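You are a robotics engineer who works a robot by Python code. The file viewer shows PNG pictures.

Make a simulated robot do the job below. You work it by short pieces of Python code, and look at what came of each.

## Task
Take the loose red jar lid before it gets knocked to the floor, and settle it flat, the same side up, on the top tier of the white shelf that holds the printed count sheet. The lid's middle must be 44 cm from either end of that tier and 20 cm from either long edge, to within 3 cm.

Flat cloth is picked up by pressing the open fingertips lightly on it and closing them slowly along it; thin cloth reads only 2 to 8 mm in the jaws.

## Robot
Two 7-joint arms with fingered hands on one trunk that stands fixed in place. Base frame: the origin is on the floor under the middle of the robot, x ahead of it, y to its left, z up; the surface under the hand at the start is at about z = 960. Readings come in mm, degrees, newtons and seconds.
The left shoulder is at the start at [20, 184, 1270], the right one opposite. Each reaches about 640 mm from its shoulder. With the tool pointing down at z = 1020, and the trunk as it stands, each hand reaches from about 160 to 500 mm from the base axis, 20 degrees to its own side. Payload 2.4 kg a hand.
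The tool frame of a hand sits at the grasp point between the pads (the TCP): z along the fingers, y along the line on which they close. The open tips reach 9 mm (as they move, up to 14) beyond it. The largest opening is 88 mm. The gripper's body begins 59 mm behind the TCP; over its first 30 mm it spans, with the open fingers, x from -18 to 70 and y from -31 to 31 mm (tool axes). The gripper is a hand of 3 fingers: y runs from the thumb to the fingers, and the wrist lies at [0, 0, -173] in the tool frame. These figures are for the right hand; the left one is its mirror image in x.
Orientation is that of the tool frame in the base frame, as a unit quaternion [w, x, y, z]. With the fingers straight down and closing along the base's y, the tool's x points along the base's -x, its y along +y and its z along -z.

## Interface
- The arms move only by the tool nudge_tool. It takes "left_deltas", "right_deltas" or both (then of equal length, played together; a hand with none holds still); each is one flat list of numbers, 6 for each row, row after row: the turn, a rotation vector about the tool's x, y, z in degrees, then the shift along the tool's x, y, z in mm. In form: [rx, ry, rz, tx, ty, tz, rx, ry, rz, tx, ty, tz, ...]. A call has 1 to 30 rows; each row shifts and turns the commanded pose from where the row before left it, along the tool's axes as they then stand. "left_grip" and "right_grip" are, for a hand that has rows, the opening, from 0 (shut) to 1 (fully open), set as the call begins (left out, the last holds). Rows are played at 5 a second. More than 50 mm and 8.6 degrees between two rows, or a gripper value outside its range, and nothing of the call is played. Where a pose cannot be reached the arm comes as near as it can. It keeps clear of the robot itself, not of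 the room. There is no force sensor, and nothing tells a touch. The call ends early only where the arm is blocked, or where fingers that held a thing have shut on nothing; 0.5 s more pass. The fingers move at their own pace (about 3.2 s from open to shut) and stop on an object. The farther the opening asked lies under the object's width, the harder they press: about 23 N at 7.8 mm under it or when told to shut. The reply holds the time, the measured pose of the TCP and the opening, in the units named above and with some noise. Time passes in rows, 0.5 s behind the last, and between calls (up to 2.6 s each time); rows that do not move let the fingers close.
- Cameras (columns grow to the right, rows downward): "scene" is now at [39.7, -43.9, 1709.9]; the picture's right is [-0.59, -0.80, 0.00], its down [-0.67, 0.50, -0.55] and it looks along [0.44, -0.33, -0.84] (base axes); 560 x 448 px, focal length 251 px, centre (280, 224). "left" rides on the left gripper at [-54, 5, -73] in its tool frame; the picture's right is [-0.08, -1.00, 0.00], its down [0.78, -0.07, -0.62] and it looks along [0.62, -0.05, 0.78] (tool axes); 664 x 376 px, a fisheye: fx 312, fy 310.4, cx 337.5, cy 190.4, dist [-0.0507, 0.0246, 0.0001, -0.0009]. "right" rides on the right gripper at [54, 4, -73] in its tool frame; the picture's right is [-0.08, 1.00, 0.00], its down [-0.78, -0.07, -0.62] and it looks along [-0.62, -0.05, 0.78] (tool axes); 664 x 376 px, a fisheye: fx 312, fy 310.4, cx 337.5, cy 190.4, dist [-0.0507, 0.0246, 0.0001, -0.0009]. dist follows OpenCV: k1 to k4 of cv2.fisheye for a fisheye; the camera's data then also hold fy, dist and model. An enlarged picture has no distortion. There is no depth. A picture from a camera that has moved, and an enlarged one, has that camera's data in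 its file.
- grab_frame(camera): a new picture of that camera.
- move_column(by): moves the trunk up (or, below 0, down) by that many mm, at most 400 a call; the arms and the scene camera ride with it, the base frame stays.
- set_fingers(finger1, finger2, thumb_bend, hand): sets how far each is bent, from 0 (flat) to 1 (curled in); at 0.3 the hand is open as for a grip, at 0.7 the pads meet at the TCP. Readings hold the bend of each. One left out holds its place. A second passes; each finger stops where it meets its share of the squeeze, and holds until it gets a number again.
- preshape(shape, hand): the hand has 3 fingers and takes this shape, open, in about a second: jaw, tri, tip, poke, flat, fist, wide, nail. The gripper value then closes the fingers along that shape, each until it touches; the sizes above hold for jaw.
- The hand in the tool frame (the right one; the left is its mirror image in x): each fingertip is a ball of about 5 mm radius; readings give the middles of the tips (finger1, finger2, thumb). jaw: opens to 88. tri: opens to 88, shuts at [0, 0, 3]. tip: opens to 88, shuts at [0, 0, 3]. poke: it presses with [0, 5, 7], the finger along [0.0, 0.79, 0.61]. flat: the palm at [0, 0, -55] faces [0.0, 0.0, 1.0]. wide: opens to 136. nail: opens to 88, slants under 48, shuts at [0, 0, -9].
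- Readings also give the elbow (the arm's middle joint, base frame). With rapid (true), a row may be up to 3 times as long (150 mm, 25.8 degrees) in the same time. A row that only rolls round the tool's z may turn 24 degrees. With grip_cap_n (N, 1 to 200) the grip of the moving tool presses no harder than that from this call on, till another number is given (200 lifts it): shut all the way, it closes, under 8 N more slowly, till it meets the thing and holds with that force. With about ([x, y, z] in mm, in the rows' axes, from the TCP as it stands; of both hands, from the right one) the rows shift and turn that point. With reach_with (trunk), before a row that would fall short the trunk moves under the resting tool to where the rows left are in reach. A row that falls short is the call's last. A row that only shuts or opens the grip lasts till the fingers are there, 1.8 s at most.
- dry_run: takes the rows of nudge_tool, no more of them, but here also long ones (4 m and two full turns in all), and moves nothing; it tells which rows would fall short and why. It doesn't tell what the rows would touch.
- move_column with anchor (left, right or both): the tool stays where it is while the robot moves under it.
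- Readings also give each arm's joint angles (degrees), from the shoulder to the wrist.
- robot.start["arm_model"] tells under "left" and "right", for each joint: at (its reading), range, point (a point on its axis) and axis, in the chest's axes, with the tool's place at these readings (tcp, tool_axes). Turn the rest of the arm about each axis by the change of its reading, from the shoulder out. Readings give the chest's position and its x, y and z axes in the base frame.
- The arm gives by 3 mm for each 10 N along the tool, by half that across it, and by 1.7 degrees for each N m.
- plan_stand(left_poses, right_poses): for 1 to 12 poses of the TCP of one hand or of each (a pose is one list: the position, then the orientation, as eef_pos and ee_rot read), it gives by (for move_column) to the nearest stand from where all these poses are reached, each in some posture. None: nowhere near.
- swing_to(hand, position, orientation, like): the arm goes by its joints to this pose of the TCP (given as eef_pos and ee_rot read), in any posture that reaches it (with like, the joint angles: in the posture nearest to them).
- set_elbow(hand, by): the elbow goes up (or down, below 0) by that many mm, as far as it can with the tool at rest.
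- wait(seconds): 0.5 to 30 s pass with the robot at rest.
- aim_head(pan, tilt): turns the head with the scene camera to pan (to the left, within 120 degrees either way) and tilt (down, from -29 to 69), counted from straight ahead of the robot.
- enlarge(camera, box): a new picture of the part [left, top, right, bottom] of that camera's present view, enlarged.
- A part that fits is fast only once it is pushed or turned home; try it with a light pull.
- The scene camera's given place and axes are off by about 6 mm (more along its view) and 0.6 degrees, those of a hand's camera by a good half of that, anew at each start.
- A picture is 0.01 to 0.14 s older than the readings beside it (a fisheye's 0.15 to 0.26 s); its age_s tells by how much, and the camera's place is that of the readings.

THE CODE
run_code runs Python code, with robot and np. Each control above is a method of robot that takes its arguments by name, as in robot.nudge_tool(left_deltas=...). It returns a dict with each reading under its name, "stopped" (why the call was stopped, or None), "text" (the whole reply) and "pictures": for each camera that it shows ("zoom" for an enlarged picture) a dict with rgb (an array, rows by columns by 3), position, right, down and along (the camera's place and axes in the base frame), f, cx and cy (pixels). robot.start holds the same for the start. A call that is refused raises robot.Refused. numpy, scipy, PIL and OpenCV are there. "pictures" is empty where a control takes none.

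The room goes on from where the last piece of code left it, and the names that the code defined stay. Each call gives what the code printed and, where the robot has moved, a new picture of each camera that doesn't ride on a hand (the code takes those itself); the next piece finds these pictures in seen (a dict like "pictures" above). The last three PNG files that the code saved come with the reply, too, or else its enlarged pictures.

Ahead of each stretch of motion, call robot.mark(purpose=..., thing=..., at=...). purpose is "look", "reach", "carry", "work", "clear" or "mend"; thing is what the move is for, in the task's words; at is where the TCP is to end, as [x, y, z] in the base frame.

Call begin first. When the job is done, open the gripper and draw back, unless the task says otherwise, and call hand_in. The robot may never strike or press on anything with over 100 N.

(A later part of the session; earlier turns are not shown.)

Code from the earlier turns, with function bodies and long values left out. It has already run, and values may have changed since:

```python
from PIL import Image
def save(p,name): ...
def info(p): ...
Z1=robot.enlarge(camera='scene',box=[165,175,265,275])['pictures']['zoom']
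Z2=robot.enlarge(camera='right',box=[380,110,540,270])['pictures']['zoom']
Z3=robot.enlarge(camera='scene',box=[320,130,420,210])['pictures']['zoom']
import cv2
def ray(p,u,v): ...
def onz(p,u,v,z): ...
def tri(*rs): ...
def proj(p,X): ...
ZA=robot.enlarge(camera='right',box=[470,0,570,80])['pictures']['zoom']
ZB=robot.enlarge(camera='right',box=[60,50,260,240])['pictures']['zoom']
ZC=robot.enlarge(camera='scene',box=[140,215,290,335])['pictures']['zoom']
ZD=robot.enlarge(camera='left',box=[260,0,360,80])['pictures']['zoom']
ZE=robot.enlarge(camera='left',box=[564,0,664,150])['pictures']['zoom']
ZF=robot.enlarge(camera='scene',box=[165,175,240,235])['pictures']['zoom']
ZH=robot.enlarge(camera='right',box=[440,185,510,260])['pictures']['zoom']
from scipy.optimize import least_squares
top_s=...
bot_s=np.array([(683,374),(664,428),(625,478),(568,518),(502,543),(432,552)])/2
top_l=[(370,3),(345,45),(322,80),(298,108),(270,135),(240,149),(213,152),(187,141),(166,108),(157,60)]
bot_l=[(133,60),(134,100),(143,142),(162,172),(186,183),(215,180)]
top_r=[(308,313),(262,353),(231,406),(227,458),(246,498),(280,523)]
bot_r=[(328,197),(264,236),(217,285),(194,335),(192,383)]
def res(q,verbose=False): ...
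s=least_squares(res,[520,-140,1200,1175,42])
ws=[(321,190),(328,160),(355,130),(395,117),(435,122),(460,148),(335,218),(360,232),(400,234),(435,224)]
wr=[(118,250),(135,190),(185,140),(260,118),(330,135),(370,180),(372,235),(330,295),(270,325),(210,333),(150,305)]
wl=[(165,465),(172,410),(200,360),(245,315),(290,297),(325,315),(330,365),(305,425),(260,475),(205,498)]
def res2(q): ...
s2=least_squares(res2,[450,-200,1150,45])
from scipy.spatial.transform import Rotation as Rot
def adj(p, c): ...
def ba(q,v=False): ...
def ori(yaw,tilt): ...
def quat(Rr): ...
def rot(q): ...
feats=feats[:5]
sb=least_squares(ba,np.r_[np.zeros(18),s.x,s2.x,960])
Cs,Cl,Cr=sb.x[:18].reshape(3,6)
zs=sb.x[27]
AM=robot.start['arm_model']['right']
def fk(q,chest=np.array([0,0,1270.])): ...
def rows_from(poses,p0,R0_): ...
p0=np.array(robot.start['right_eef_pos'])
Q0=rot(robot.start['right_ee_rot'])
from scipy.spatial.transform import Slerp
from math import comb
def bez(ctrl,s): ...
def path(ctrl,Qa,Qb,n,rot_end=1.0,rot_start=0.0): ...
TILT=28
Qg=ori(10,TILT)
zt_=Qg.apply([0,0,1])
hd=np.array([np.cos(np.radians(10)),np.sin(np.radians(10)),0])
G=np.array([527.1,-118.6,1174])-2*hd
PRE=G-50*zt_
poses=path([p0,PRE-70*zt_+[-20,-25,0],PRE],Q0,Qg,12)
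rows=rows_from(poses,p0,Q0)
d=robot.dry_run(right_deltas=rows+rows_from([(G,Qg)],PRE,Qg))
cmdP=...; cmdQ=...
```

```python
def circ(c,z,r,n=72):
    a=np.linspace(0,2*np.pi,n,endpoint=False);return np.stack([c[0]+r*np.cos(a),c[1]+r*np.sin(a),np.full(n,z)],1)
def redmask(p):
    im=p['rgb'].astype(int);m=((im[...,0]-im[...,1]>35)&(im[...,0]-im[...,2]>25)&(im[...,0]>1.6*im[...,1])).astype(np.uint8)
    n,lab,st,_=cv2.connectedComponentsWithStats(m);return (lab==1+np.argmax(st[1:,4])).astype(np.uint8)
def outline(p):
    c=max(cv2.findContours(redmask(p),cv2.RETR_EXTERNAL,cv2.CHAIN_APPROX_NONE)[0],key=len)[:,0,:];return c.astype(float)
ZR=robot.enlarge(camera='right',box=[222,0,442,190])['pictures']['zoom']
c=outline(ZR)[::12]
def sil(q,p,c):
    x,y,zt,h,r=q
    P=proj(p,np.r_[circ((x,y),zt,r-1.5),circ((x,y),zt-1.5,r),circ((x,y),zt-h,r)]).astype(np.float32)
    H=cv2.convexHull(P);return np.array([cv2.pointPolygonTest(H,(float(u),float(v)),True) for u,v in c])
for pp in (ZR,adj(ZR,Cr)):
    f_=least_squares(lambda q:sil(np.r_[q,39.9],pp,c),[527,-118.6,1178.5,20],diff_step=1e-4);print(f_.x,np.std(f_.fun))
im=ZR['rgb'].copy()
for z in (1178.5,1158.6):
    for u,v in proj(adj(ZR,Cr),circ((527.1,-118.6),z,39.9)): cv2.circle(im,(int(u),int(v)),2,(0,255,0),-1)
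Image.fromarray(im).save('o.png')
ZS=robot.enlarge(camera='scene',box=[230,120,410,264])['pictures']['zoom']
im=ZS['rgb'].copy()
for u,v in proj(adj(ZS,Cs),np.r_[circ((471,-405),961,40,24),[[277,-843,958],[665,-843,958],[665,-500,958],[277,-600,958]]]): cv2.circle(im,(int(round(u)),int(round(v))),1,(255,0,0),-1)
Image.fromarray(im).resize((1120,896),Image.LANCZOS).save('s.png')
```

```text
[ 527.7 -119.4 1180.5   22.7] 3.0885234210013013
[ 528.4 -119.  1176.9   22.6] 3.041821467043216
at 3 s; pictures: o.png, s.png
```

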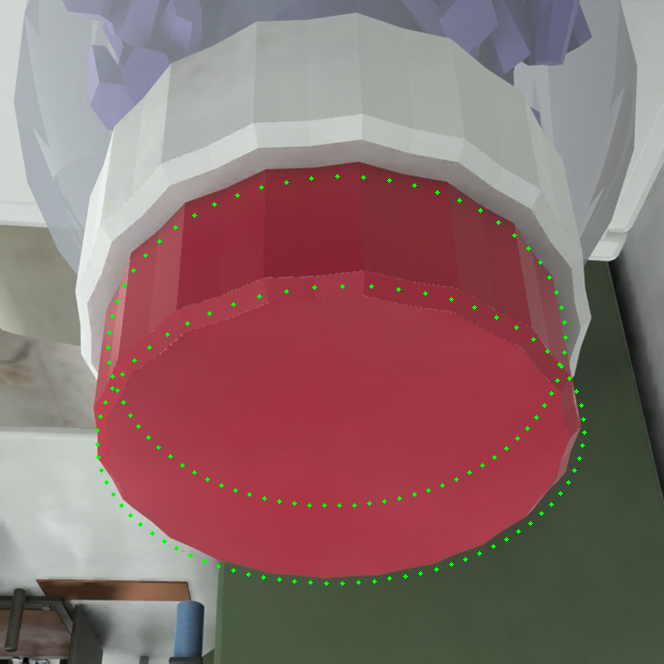

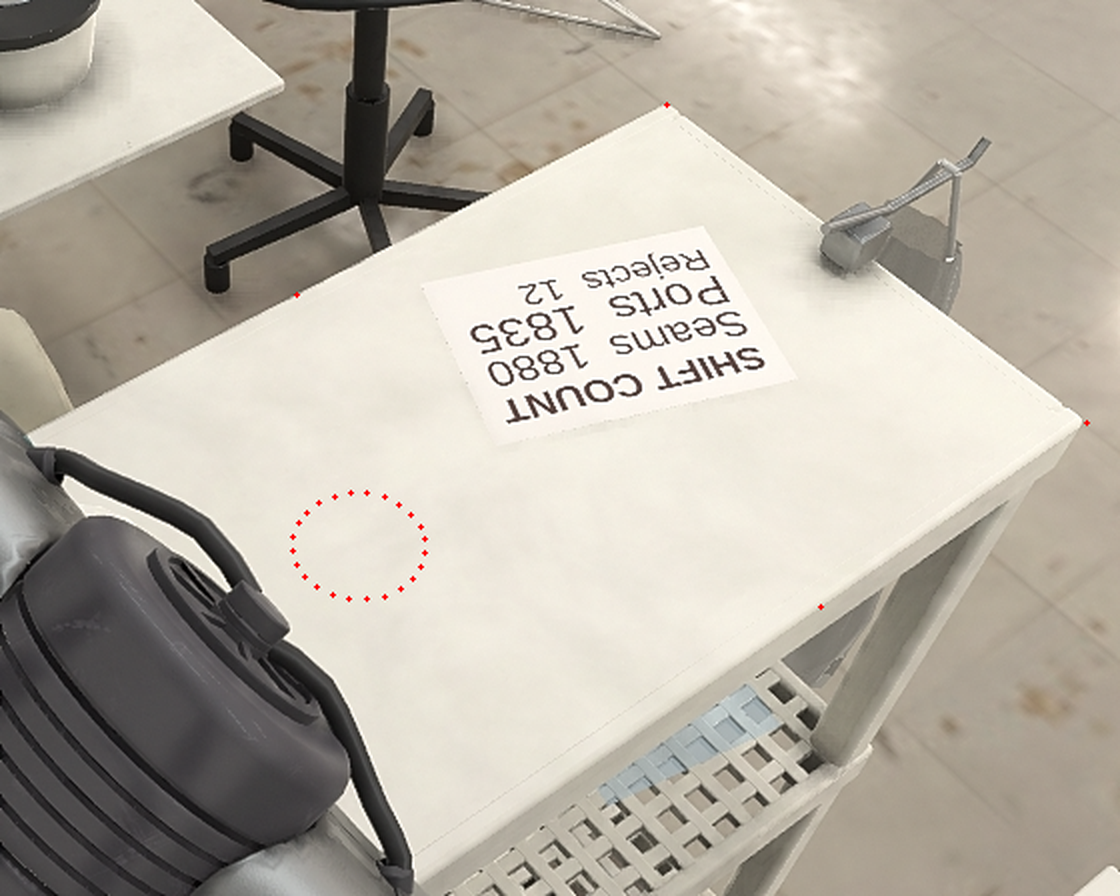

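```python
G=np.array([527.5,-119.1,1172.5])-2*hd
robot.mark(purpose='reach',thing='red jar lid',at=[float(v) for v in G])
rows=rows_from(path([cmdP,G],cmdQ,Qg,4),cmdP,cmdQ)
r2=robot.nudge_tool(right_deltas=rows);cmdP=G
def short(r): print({k:r[k] for k in ('stopped','time','right_eef_pos','right_ee_rot','right_width','right_bend','right_fingertips','right_joint angles','chest position')})
short(r2)
if r2['stopped'] is None and np.linalg.norm(np.array(r2['right_eef_pos'])-G)<3:
    r3=robot.nudge_tool(right_deltas=[0]*6,right_grip=0.0,grip_cap_n=12);short(r3)
R2=robot.grab_frame(camera='right')['pictures']['right'];save(R2,'r2.png')
```

```text
{'stopped': None, 'time': 4.3, 'right_eef_pos': [523.4, -117.7, 1173.2], 'right_ee_rot': [0.24, -0.084, 0.967, 0.02], 'right_width': 88.0, 'right_bend': [0.3, 0.3, 0.3], 'right_fingertips': [[9.1, 48.7, 4.0], [-8.5, 49.7, 4.5], [0.4, -50.0, 3.5]], 'right_joint angles': [121.8, -19.4, -24.7, 55.5, -136.1, 46.7, 66.0], 'chest position': [-0.2, -0.3, 1269.7]}
{'stopped': None, 'time': 5.6, 'right_eef_pos': [523.3, -117.6, 1173.6], 'right_ee_rot': [0.24, -0.084, 0.967, 0.02], 'right_width': 75.2, 'right_bend': [0.37, 0.36, 0.36], 'right_fingertips': [[8.5, 41.8, 4.4], [-7.3, 42.9, 4.3], [0.4, -42.1, 4.5]], 'right_joint angles': [121.9, -19.4, -24.6, 55.6, -136.1, 46.7, 66.0], 'chest position': [-0.2, -0.2, 1269.7]}
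at 6 s; pictures: scene, r2.png
```

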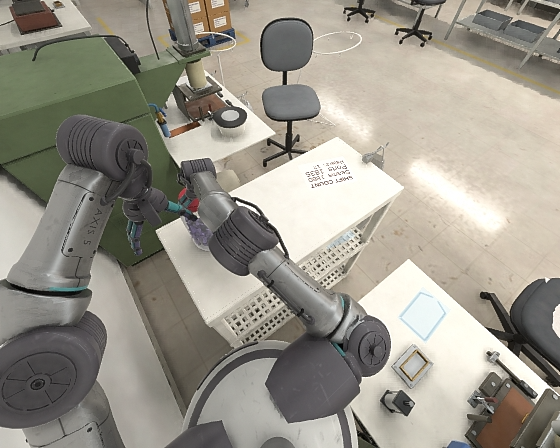

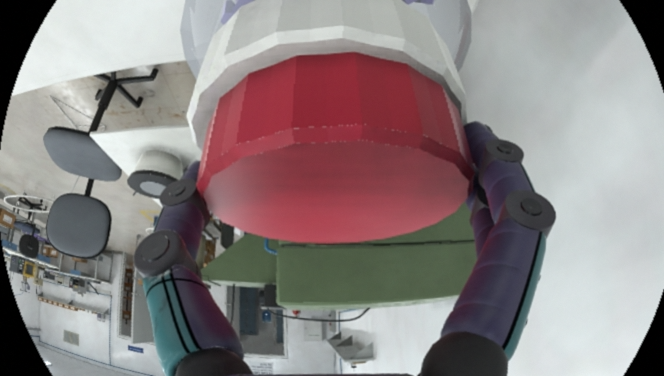

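```python
Qp=ori(-26,TILT);hp=np.array([np.cos(np.radians(-26)),np.sin(np.radians(-26)),0])
T=np.array([471,-405,978.])-4*hp
A=T+[0,0,22]
poses=path([G,G+[0,0,90],G+[-5,-20,70],np.array([490,-400,1260]),A+[0,-5,260],A+[0,0,120],A],Qg,Qp,20,rot_end=0.72,rot_start=0.08)
for P,Q in poses:
    box=Q.apply([[x,y,z] for x in (-18,30,75) for y in (-35,0,35) for z in (-55,-95)])+P
    pts=np.r_[box,circ(P[:2],P[2]-17,44,24)]
    dj=np.hypot(np.maximum(np.hypot(*(pts[:,:2]-[416,-194]).T)-65,0),np.maximum(pts[:,2]-1157,0)).min()
    print(P,round(dj))
rows=rows_from(poses,cmdP,cmdQ)
d=robot.dry_run(right_deltas=rows+rows_from([(T-[0,0,4],Qp)],A,Qp));print(d['text'])
if d['text'].startswith('every'):
    robot.mark(purpose='carry',thing='red jar lid',at=[float(v) for v in T])
    r4=robot.nudge_tool(right_deltas=rows);short(r4);cmdP,cmdQ=A,Qp
    R3=robot.grab_frame(camera='right')['pictures']['right'];save(R3,'r3.png');print(A,np.round(quat(Qp),3).tolist())
```

```text
[ 525.5 -119.5 1175.7] 24
[ 525.5 -119.7 1185.3] 26
[ 525.1 -121.6 1200.8] 35
[ 523.7 -130.9 1219.8] 48
[ 520.3 -153.  1233.8] 60
[ 515.7 -182.9 1241.2] 67
[ 510.1 -217.2 1244.6] 71
[ 503.8 -254.5 1244.7] 71
[ 496.6 -293.5 1240.9] 70
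[ 488.7 -332.3 1231. ] 74
[ 480.7 -366.6 1210.7] 82
[ 474.3 -388.9 1178.7] 72
[ 470.6 -398.8 1142.4] 69
[ 468.7 -402.3 1107.7] 67
[ 467.9 -403.3 1076.5] 68
[ 467.5 -403.4 1049.9] 68
[ 467.4 -403.3 1028.5] 68
[ 467.4 -403.3 1012.8] 68
[ 467.4 -403.2 1003.2] 68
[ 467.4 -403.2 1000. ] 68
every row is in reach
right fingertips at the last pose, as now bent (base frame): [[480.0, -363.0, 967.0], [493.0, -368.0, 975.0], [450.0, -442.0, 971.0]]
{'stopped': None, 'time': 9.9, 'right_eef_pos': [466.8, -400.8, 999.9], 'right_ee_rot': [0.238, 0.216, 0.945, -0.055], 'right_width': 74.2, 'right_bend': [0.37, 0.36, 0.36], 'right_fingertips': [[8.0, 41.2, 4.6], [-8.0, 42.2, 4.4], [-0.1, -42.5, 2.8]], 'right_joint angles': [99.3, 15.3, -25.3, 56.1, -129.3, 21.8, 58.0], 'chest position': [-0.1, -0.4, 1269.9]}
[ 467.4 -403.2 1000. ] [0.236, 0.218, 0.945, -0.054]
at 10 s; pictures: scene, r3.png
```

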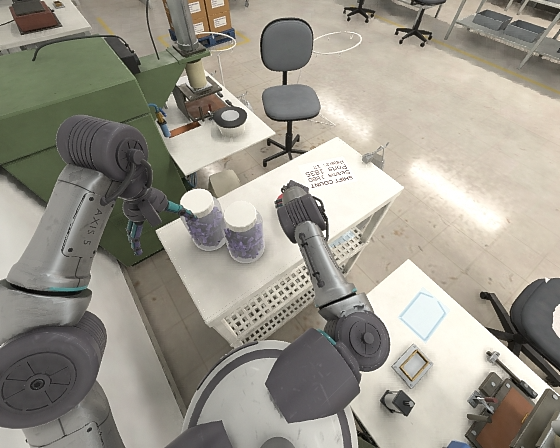

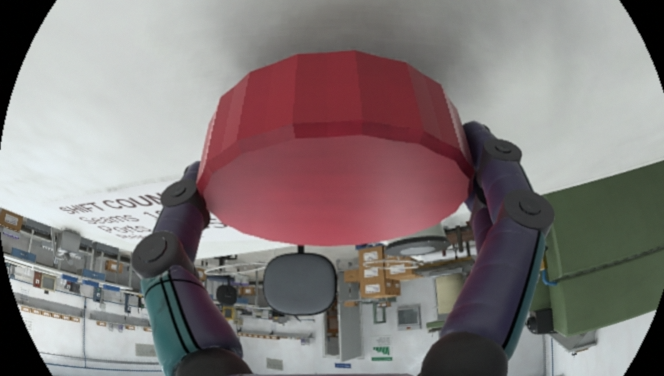

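```python
ZT=robot.enlarge(camera='right',box=[30,150,170,260])['pictures']['zoom']
ZSa=adj(ZS,Cs)
im=ZT['rgb'].copy()
for z,col in ((961,(255,0,0)),(956,(0,0,255))):
    X=np.array([onz(ZSa,u/2-.25,v/2-.25,z) for u,v in ((795,379),(703,226),(502,443),(508,424),(764,366))])
    for u,v in proj(adj(ZT,Cr),X): cv2.circle(im,(int(round(u)),int(round(v))),2,col,-1)
Image.fromarray(im).resize((1200,1200),Image.LANCZOS).save('t.png')
c=outline(R3)[::6];c=c[(c[:,0]>215)&(c[:,0]<455)|(c[:,1]<150)]
for pp in (R3,adj(R3,Cr)):
    f_=least_squares(lambda q:sil(np.r_[q,39.9],pp,c),[471,-403,1004,22],diff_step=1e-4);print(f_.x,np.std(f_.fun))
```

```text
[ 471.5 -406.4 1002.    21.6] 10.986566411641912
[ 472.6 -406.4  998.4   21.5] 11.024070595584988
at 10 s; pictures: t.png
```

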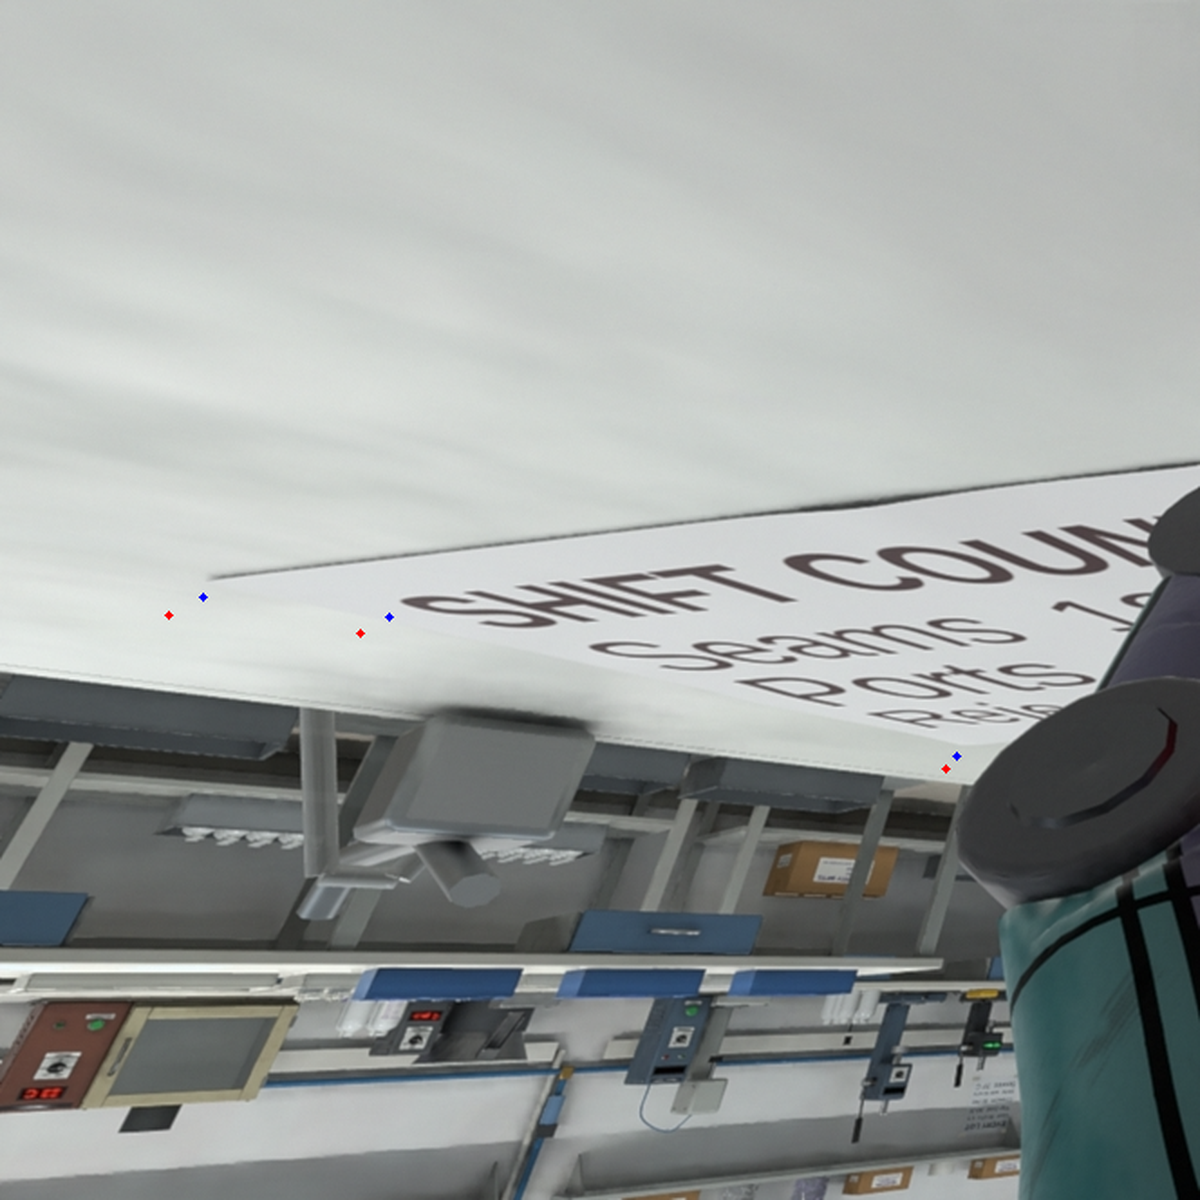

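```python
k=664/1200
feats2=[[('r',ZA,310,373),('s',ZC,253,384),('l',ZD,343,376)],
[('r',ZB,403,338),('s',Z3,214,287),('l',ZE,550,489),('r',ZT,211*k,579*k),('s',ZS,397.3,189.3)],
[('r',ZB,621,387),('l',ZE,461,383),('s',ZS,250.8,221.3)],
[('s',ZS,351.3,112.8),('r',ZT,962*k,747*k)],
[('s',Z1,297,298),('l',ZE,77,342)]]
bot_zr=[(131,254),(186,203),(265,170),(358,162),(448,182),(515,224)]
top_zr=[(98,460),(123,502),(167,538),(226,566),(293,577),(360,576),(428,566),(490,542),(530,515),(565,476)]
bot_r2=[(219,98),(248,73),(297,56),(356,53),(409,64),(446,88)]
bot_r3=[(220,97),(248,72),(296,54),(353,50),(406,62),(443,86)]
def ba2(q,v=False):
    C={'s':q[0:6],'l':q[6:12],'r':q[12:18]}
    x,y,zt,zb,r=q[18:23];x2,y2,z2,r2=q[23:27];zs=q[27]
    out=list(q[0:3]/[4,4,7])+list(q[3:6]/.4)+list(q[6:9]/2.5)+list(q[9:12]/.25)+list(q[12:15]/2.5)+list(q[15:18]/.25)+[(zs-960)/5]
    for i,f in enumerate(feats2):
        rs=[ray(adj(p,C[k]),u,vv) for k,p,u,vv in f];X,e=tri(*rs)
        for o,d in rs: out+=list(np.cross(X-o,d))
        if i<4: out.append((X[2]-zs)/1.0)
        if v: print(X,np.array(e))
    for k,p,pts,z,rr in (('s',ZF,top_s,zt,r),('s',ZF,bot_s,zb,r),('l',ZE,top_l,zt,r),('l',ZE,bot_l,zb,r),('r',ZH,top_r,zt,r),('r',ZH,bot_r,zb,r),('r',ZR,bot_zr,zb,r),('r',ZR,top_zr,zt,r),('r',R2,bot_r2,zb,r)):
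        pp=adj(p,C[k]);e=[np.hypot(*(onz(pp,u,vv,z)[:2]-[x,y]))-rr for u,vv in pts];out+=e
        if v: print(np.array(e))
    for k,p,pts in (('s',Z1,ws),('r',Z2,wr),('l',ZE,wl)):
        pp=adj(p,C[k]);out+=[(np.hypot(*(onz(pp,u,vv,z2)[:2]-[x2,y2]))-r2)/2 for u,vv in pts]
    return np.array(out)
sb2=least_squares(ba2,sb.x);ba2(sb2.x,True)
with np.printoptions(precision=2): print(sb2.x[:18].reshape(3,6),sb2.x[18:])
Cs,Cl,Cr=sb2.x[:18].reshape(3,6);zs=sb2.x[27];zb=sb2.x[21]
print('TCP z at contact',zs+r3['right_eef_pos'][2]-zb)
z=zs-2
print('scene FL,NL,NR,FR',onz(adj(ZC,Cs),60,59,z),onz(adj(ZC,Cs),246,406,z),onz(adj(Z3,Cs),469,322,z),onz(adj(ZS,Cs),334,52,z))
print('right NL NR FR',*[onz(adj(p,Cr),u,v,z) for p,u,v in ((ZA,344,335),(ZB,177,202),(ZB,415,529),(Z2,0,390),(Z2,195,381))])
```

```text
[293.2  18.3 956. ] [0.3 0.7 0.4]
[ 414.6 -724.3  954.6] [1.3 1.1 0.5 0.2 1.5]
[ 484.5 -528.6  956.8] [1.3 0.5 1.6]
[ 556.  -775.4  955.6] [0.1 0.1]
[ 467.6 -123.4 1006. ] [0.2 0.2]
[-0.4 -0.4 -0.1  0.1  0.4  0.1 -0.3 -0.1 -0.3 -0.2 -0.4 -0.3  0.2 -0.
  0.5  0.   0.1  0.1 -0.3 -0.3]
[-0.2 -0.2 -0.  -0.  -0.1 -0.1]
[-0.5 -1.  -0.6 -0.6  0.1 -0.1  0.1  0.5  0.6 -0. ]
[-0.8 -0.5 -0.1  0.  -0.1  0.1]
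[0.1 0.5 0.3 0.2 0.3 0. ]
[-0.2 -0.1 -0.1 -0.2  0.2]
[0.4 0.5 0.6 0.6 0.5 0.4]
[ 0.  -0.1  0.1  1.2  0.6 -0.2  0.3  0.  -0.3 -0.2]
[-0.4 -0.1 -0.2 -0.2  0.3  0.5]
[[ 1.97 -1.55 -3.04 -0.3   0.27 -0.44]
 [ 2.15  0.71 -2.14  0.35 -0.01 -0.26]
 [ 0.25 -1.51  3.86  0.03 -0.26 -0.35]] [ 529.2  -119.64 1177.62 1157.28   40.13  418.01 -195.73 1155.83   43.98
  955.79]
TCP z at contact 972.1097129293748
scene FL,NL,NR,FR [667.5  29.1 953.8] [283.   30.9 953.8] [ 282.6 -848.6  953.8] [ 668.7 -849.2  953.8]
right NL NR FR [280.2  28.2 953.8] [ 282.3 -851.8  953.8] [ 667.1 -851.5  953.8] [ 666.9 -260.2  953.8] [ 668.7 -131.7  953.8]
at 10 s; pictures: none, as the robot has not moved
```

```python
T=np.array([475,-410,972.3])-5*hp
rows=rows_from(path([cmdP,T+[0,0,10],T],cmdQ,Qp,4),cmdP,cmdQ)
d=robot.dry_run(right_deltas=rows);print(d['text'])
if d['text'].startswith('every'):
    robot.mark(purpose='carry',thing='red jar lid',at=[float(v) for v in T])
    r5=robot.nudge_tool(right_deltas=rows);short(r5);cmdP=T;print(T)
    R4=robot.grab_frame(camera='right')['pictures']['right'];save(R4,'r4.png')
```

```text
every row is in reach
right fingertips at the last pose, as now bent (base frame): [[483.0, -368.0, 965.0], [496.0, -374.0, 973.0], [452.0, -447.0, 970.0]]
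{'stopped': None, 'time': 11.0, 'right_eef_pos': [469.1, -407.3, 972.8], 'right_ee_rot': [0.237, 0.216, 0.946, -0.054], 'right_width': 74.2, 'right_bend': [0.37, 0.37, 0.36], 'right_fingertips': [[8.0, 41.2, 4.6], [-8.0, 42.2, 4.4], [-0.1, -42.5, 2.8]], 'right_joint angles': [90.8, 16.5, -26.2, 45.8, -128.3, 24.0, 61.2], 'chest position': [-0.6, -0.2, 1269.9]}
[ 470.5 -407.8  972.3]
at 11 s; pictures: scene, r4.png
```

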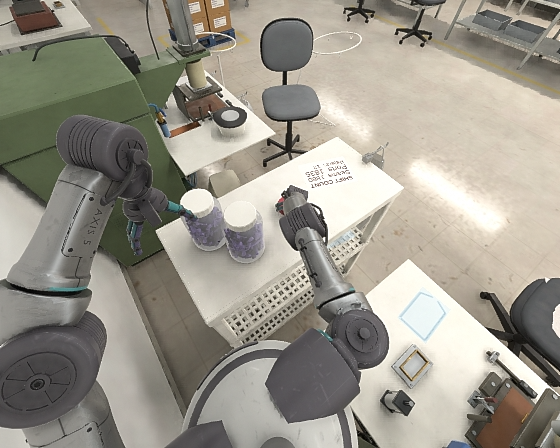

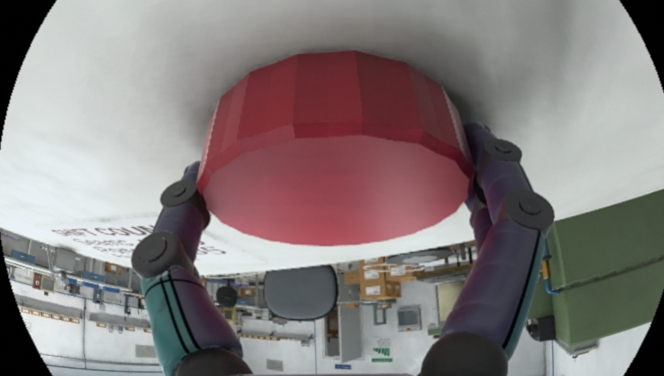

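```python
T2=T-[0,0,1.5]
robot.mark(purpose='carry',thing='red jar lid',at=[float(v) for v in T2])
r6=robot.nudge_tool(right_deltas=rows_from([(T2,Qp)],cmdP,cmdQ));short(r6);cmdP=T2
E=np.array([405,-405,1110.]);Qe=ori(-26,12)
rows=rows_from(path([cmdP,cmdP+[-15,7,70],E],Qp,Qe,8,rot_start=0.25),cmdP,cmdQ)
d=robot.dry_run(right_deltas=rows);print(d['text'])
robot.mark(purpose='clear',thing='red jar lid',at=[float(v) for v in E])
r7=robot.nudge_tool(right_deltas=[0]*6,right_grip=1.0);short(r7)
R5=robot.grab_frame(camera='right')['pictures']['right'];save(R5,'r5.png')
if d['text'].startswith('every') and r7['right_width']>85:
    r8=robot.nudge_tool(right_deltas=rows);short(r8);cmdP,cmdQ=E,Qe
    R6=robot.grab_frame(camera='right')['pictures']['right'];save(R6,'r6.png')
```

```text
{'stopped': None, 'time': 11.4, 'right_eef_pos': [469.4, -407.2, 972.6], 'right_ee_rot': [0.238, 0.217, 0.945, -0.054], 'right_width': 74.1, 'right_bend': [0.37, 0.37, 0.37], 'right_fingertips': [[8.0, 41.2, 4.6], [-8.0, 42.2, 4.4], [-0.1, -42.5, 2.8]], 'right_joint angles': [90.5, 16.6, -26.2, 45.3, -128.3, 24.2, 61.3], 'chest position': [-1.5, 1.2, 1269.9]}
every row is in reach
right fingertips at the last pose, as now bent (base frame): [[416.0, -365.0, 1105.0], [431.0, -371.0, 1108.0], [386.0, -444.0, 1108.0]]
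{'stopped': None, 'time': 12.6, 'right_eef_pos': [470.1, -408.6, 971.8], 'right_ee_rot': [0.237, 0.216, 0.945, -0.054], 'right_width': 88.1, 'right_bend': [0.27, 0.3, 0.27], 'right_fingertips': [[7.4, 51.7, 3.0], [-7.9, 49.1, 3.7], [-0.3, -50.5, 3.4]], 'right_joint angles': [90.2, 16.6, -26.2, 45.1, -128.2, 24.2, 61.5], 'chest position': [0.6, -0.7, 1269.5]}
{'stopped': None, 'time': 14.5, 'right_eef_pos': [404.1, -404.2, 1111.6], 'right_ee_rot': [0.102, 0.222, 0.969, -0.026], 'right_width': 88.1, 'right_bend': [0.3, 0.3, 0.25], 'right_fingertips': [[7.6, 49.2, 3.5], [-7.9, 49.1, 3.7], [-0.3, -50.5, 3.4]], 'right_joint angles': [120.9, 10.3, -40.3, 70.1, -139.9, 49.0, 62.7], 'chest position': [0.5, -0.6, 1269.3]}
at 15 s; pictures: scene, r5.png, r6.png
```

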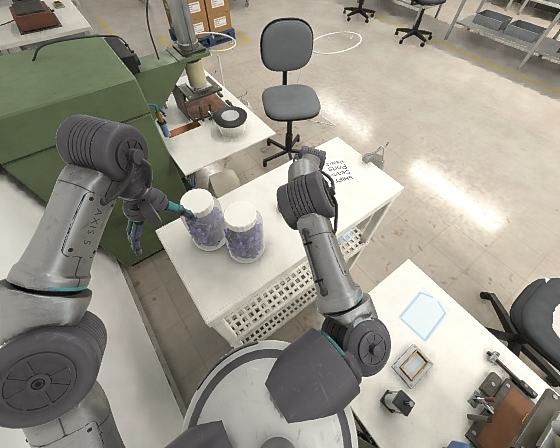

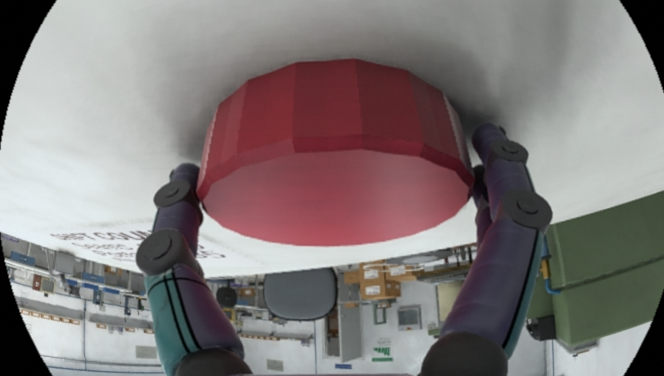

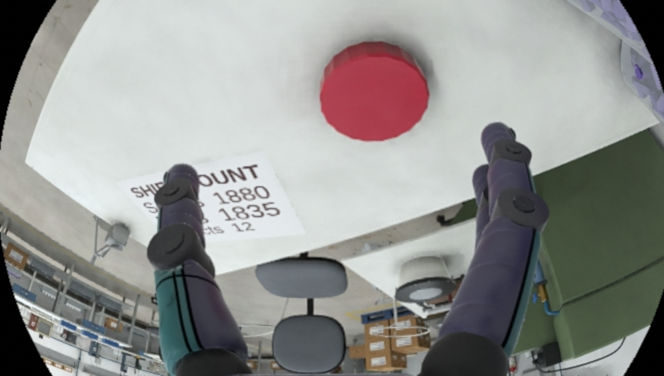

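```python
pp=adj(R6,Cr);c=outline(R6)[::3]
f_=least_squares(lambda q:sil(np.r_[q,21,40.1],pp,c),[475,-410,978],diff_step=1e-4);print('lid',f_.x,np.std(f_.fun))
print('edges from same picture: NR',onz(pp,26,161,955),'near',onz(pp,68,55,955),'far',onz(pp,400,225,955),'FL',onz(pp,658,123,955))
x,y=f_.x[:2];print('to ends',31-y,y+850,'to long edges',x-280,669-x)
ZN=robot.enlarge(camera='scene',box=[165,175,265,275])['pictures']['zoom']
Image.fromarray(np.hstack([Z1['rgb'],ZN['rgb']])).save('cmp.png')
```

```text
lid [ 474.1 -412.5  974.8] 1.0173966637495948
edges from same picture: NR [ 274.3 -861.7  955. ] near [ 273.4 -613.9  955. ] far [ 670.6 -468.3  955. ] FL [665.6 -69.5 955. ]
to ends 443.5138750658308 437.4861249341692 to long edges 194.0504567534066 194.9495432465934
at 15 s; pictures: cmp.png
```

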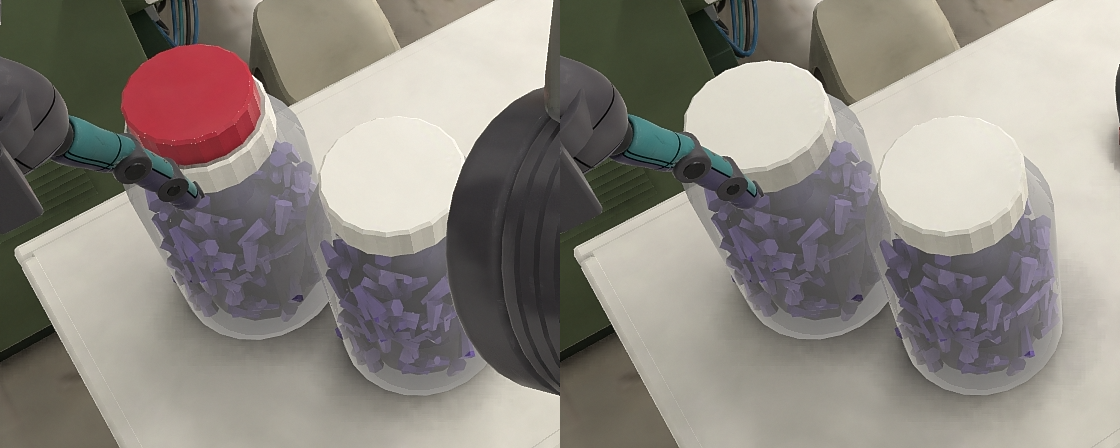

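Request:
hand_in()

```text
Handed in.
```

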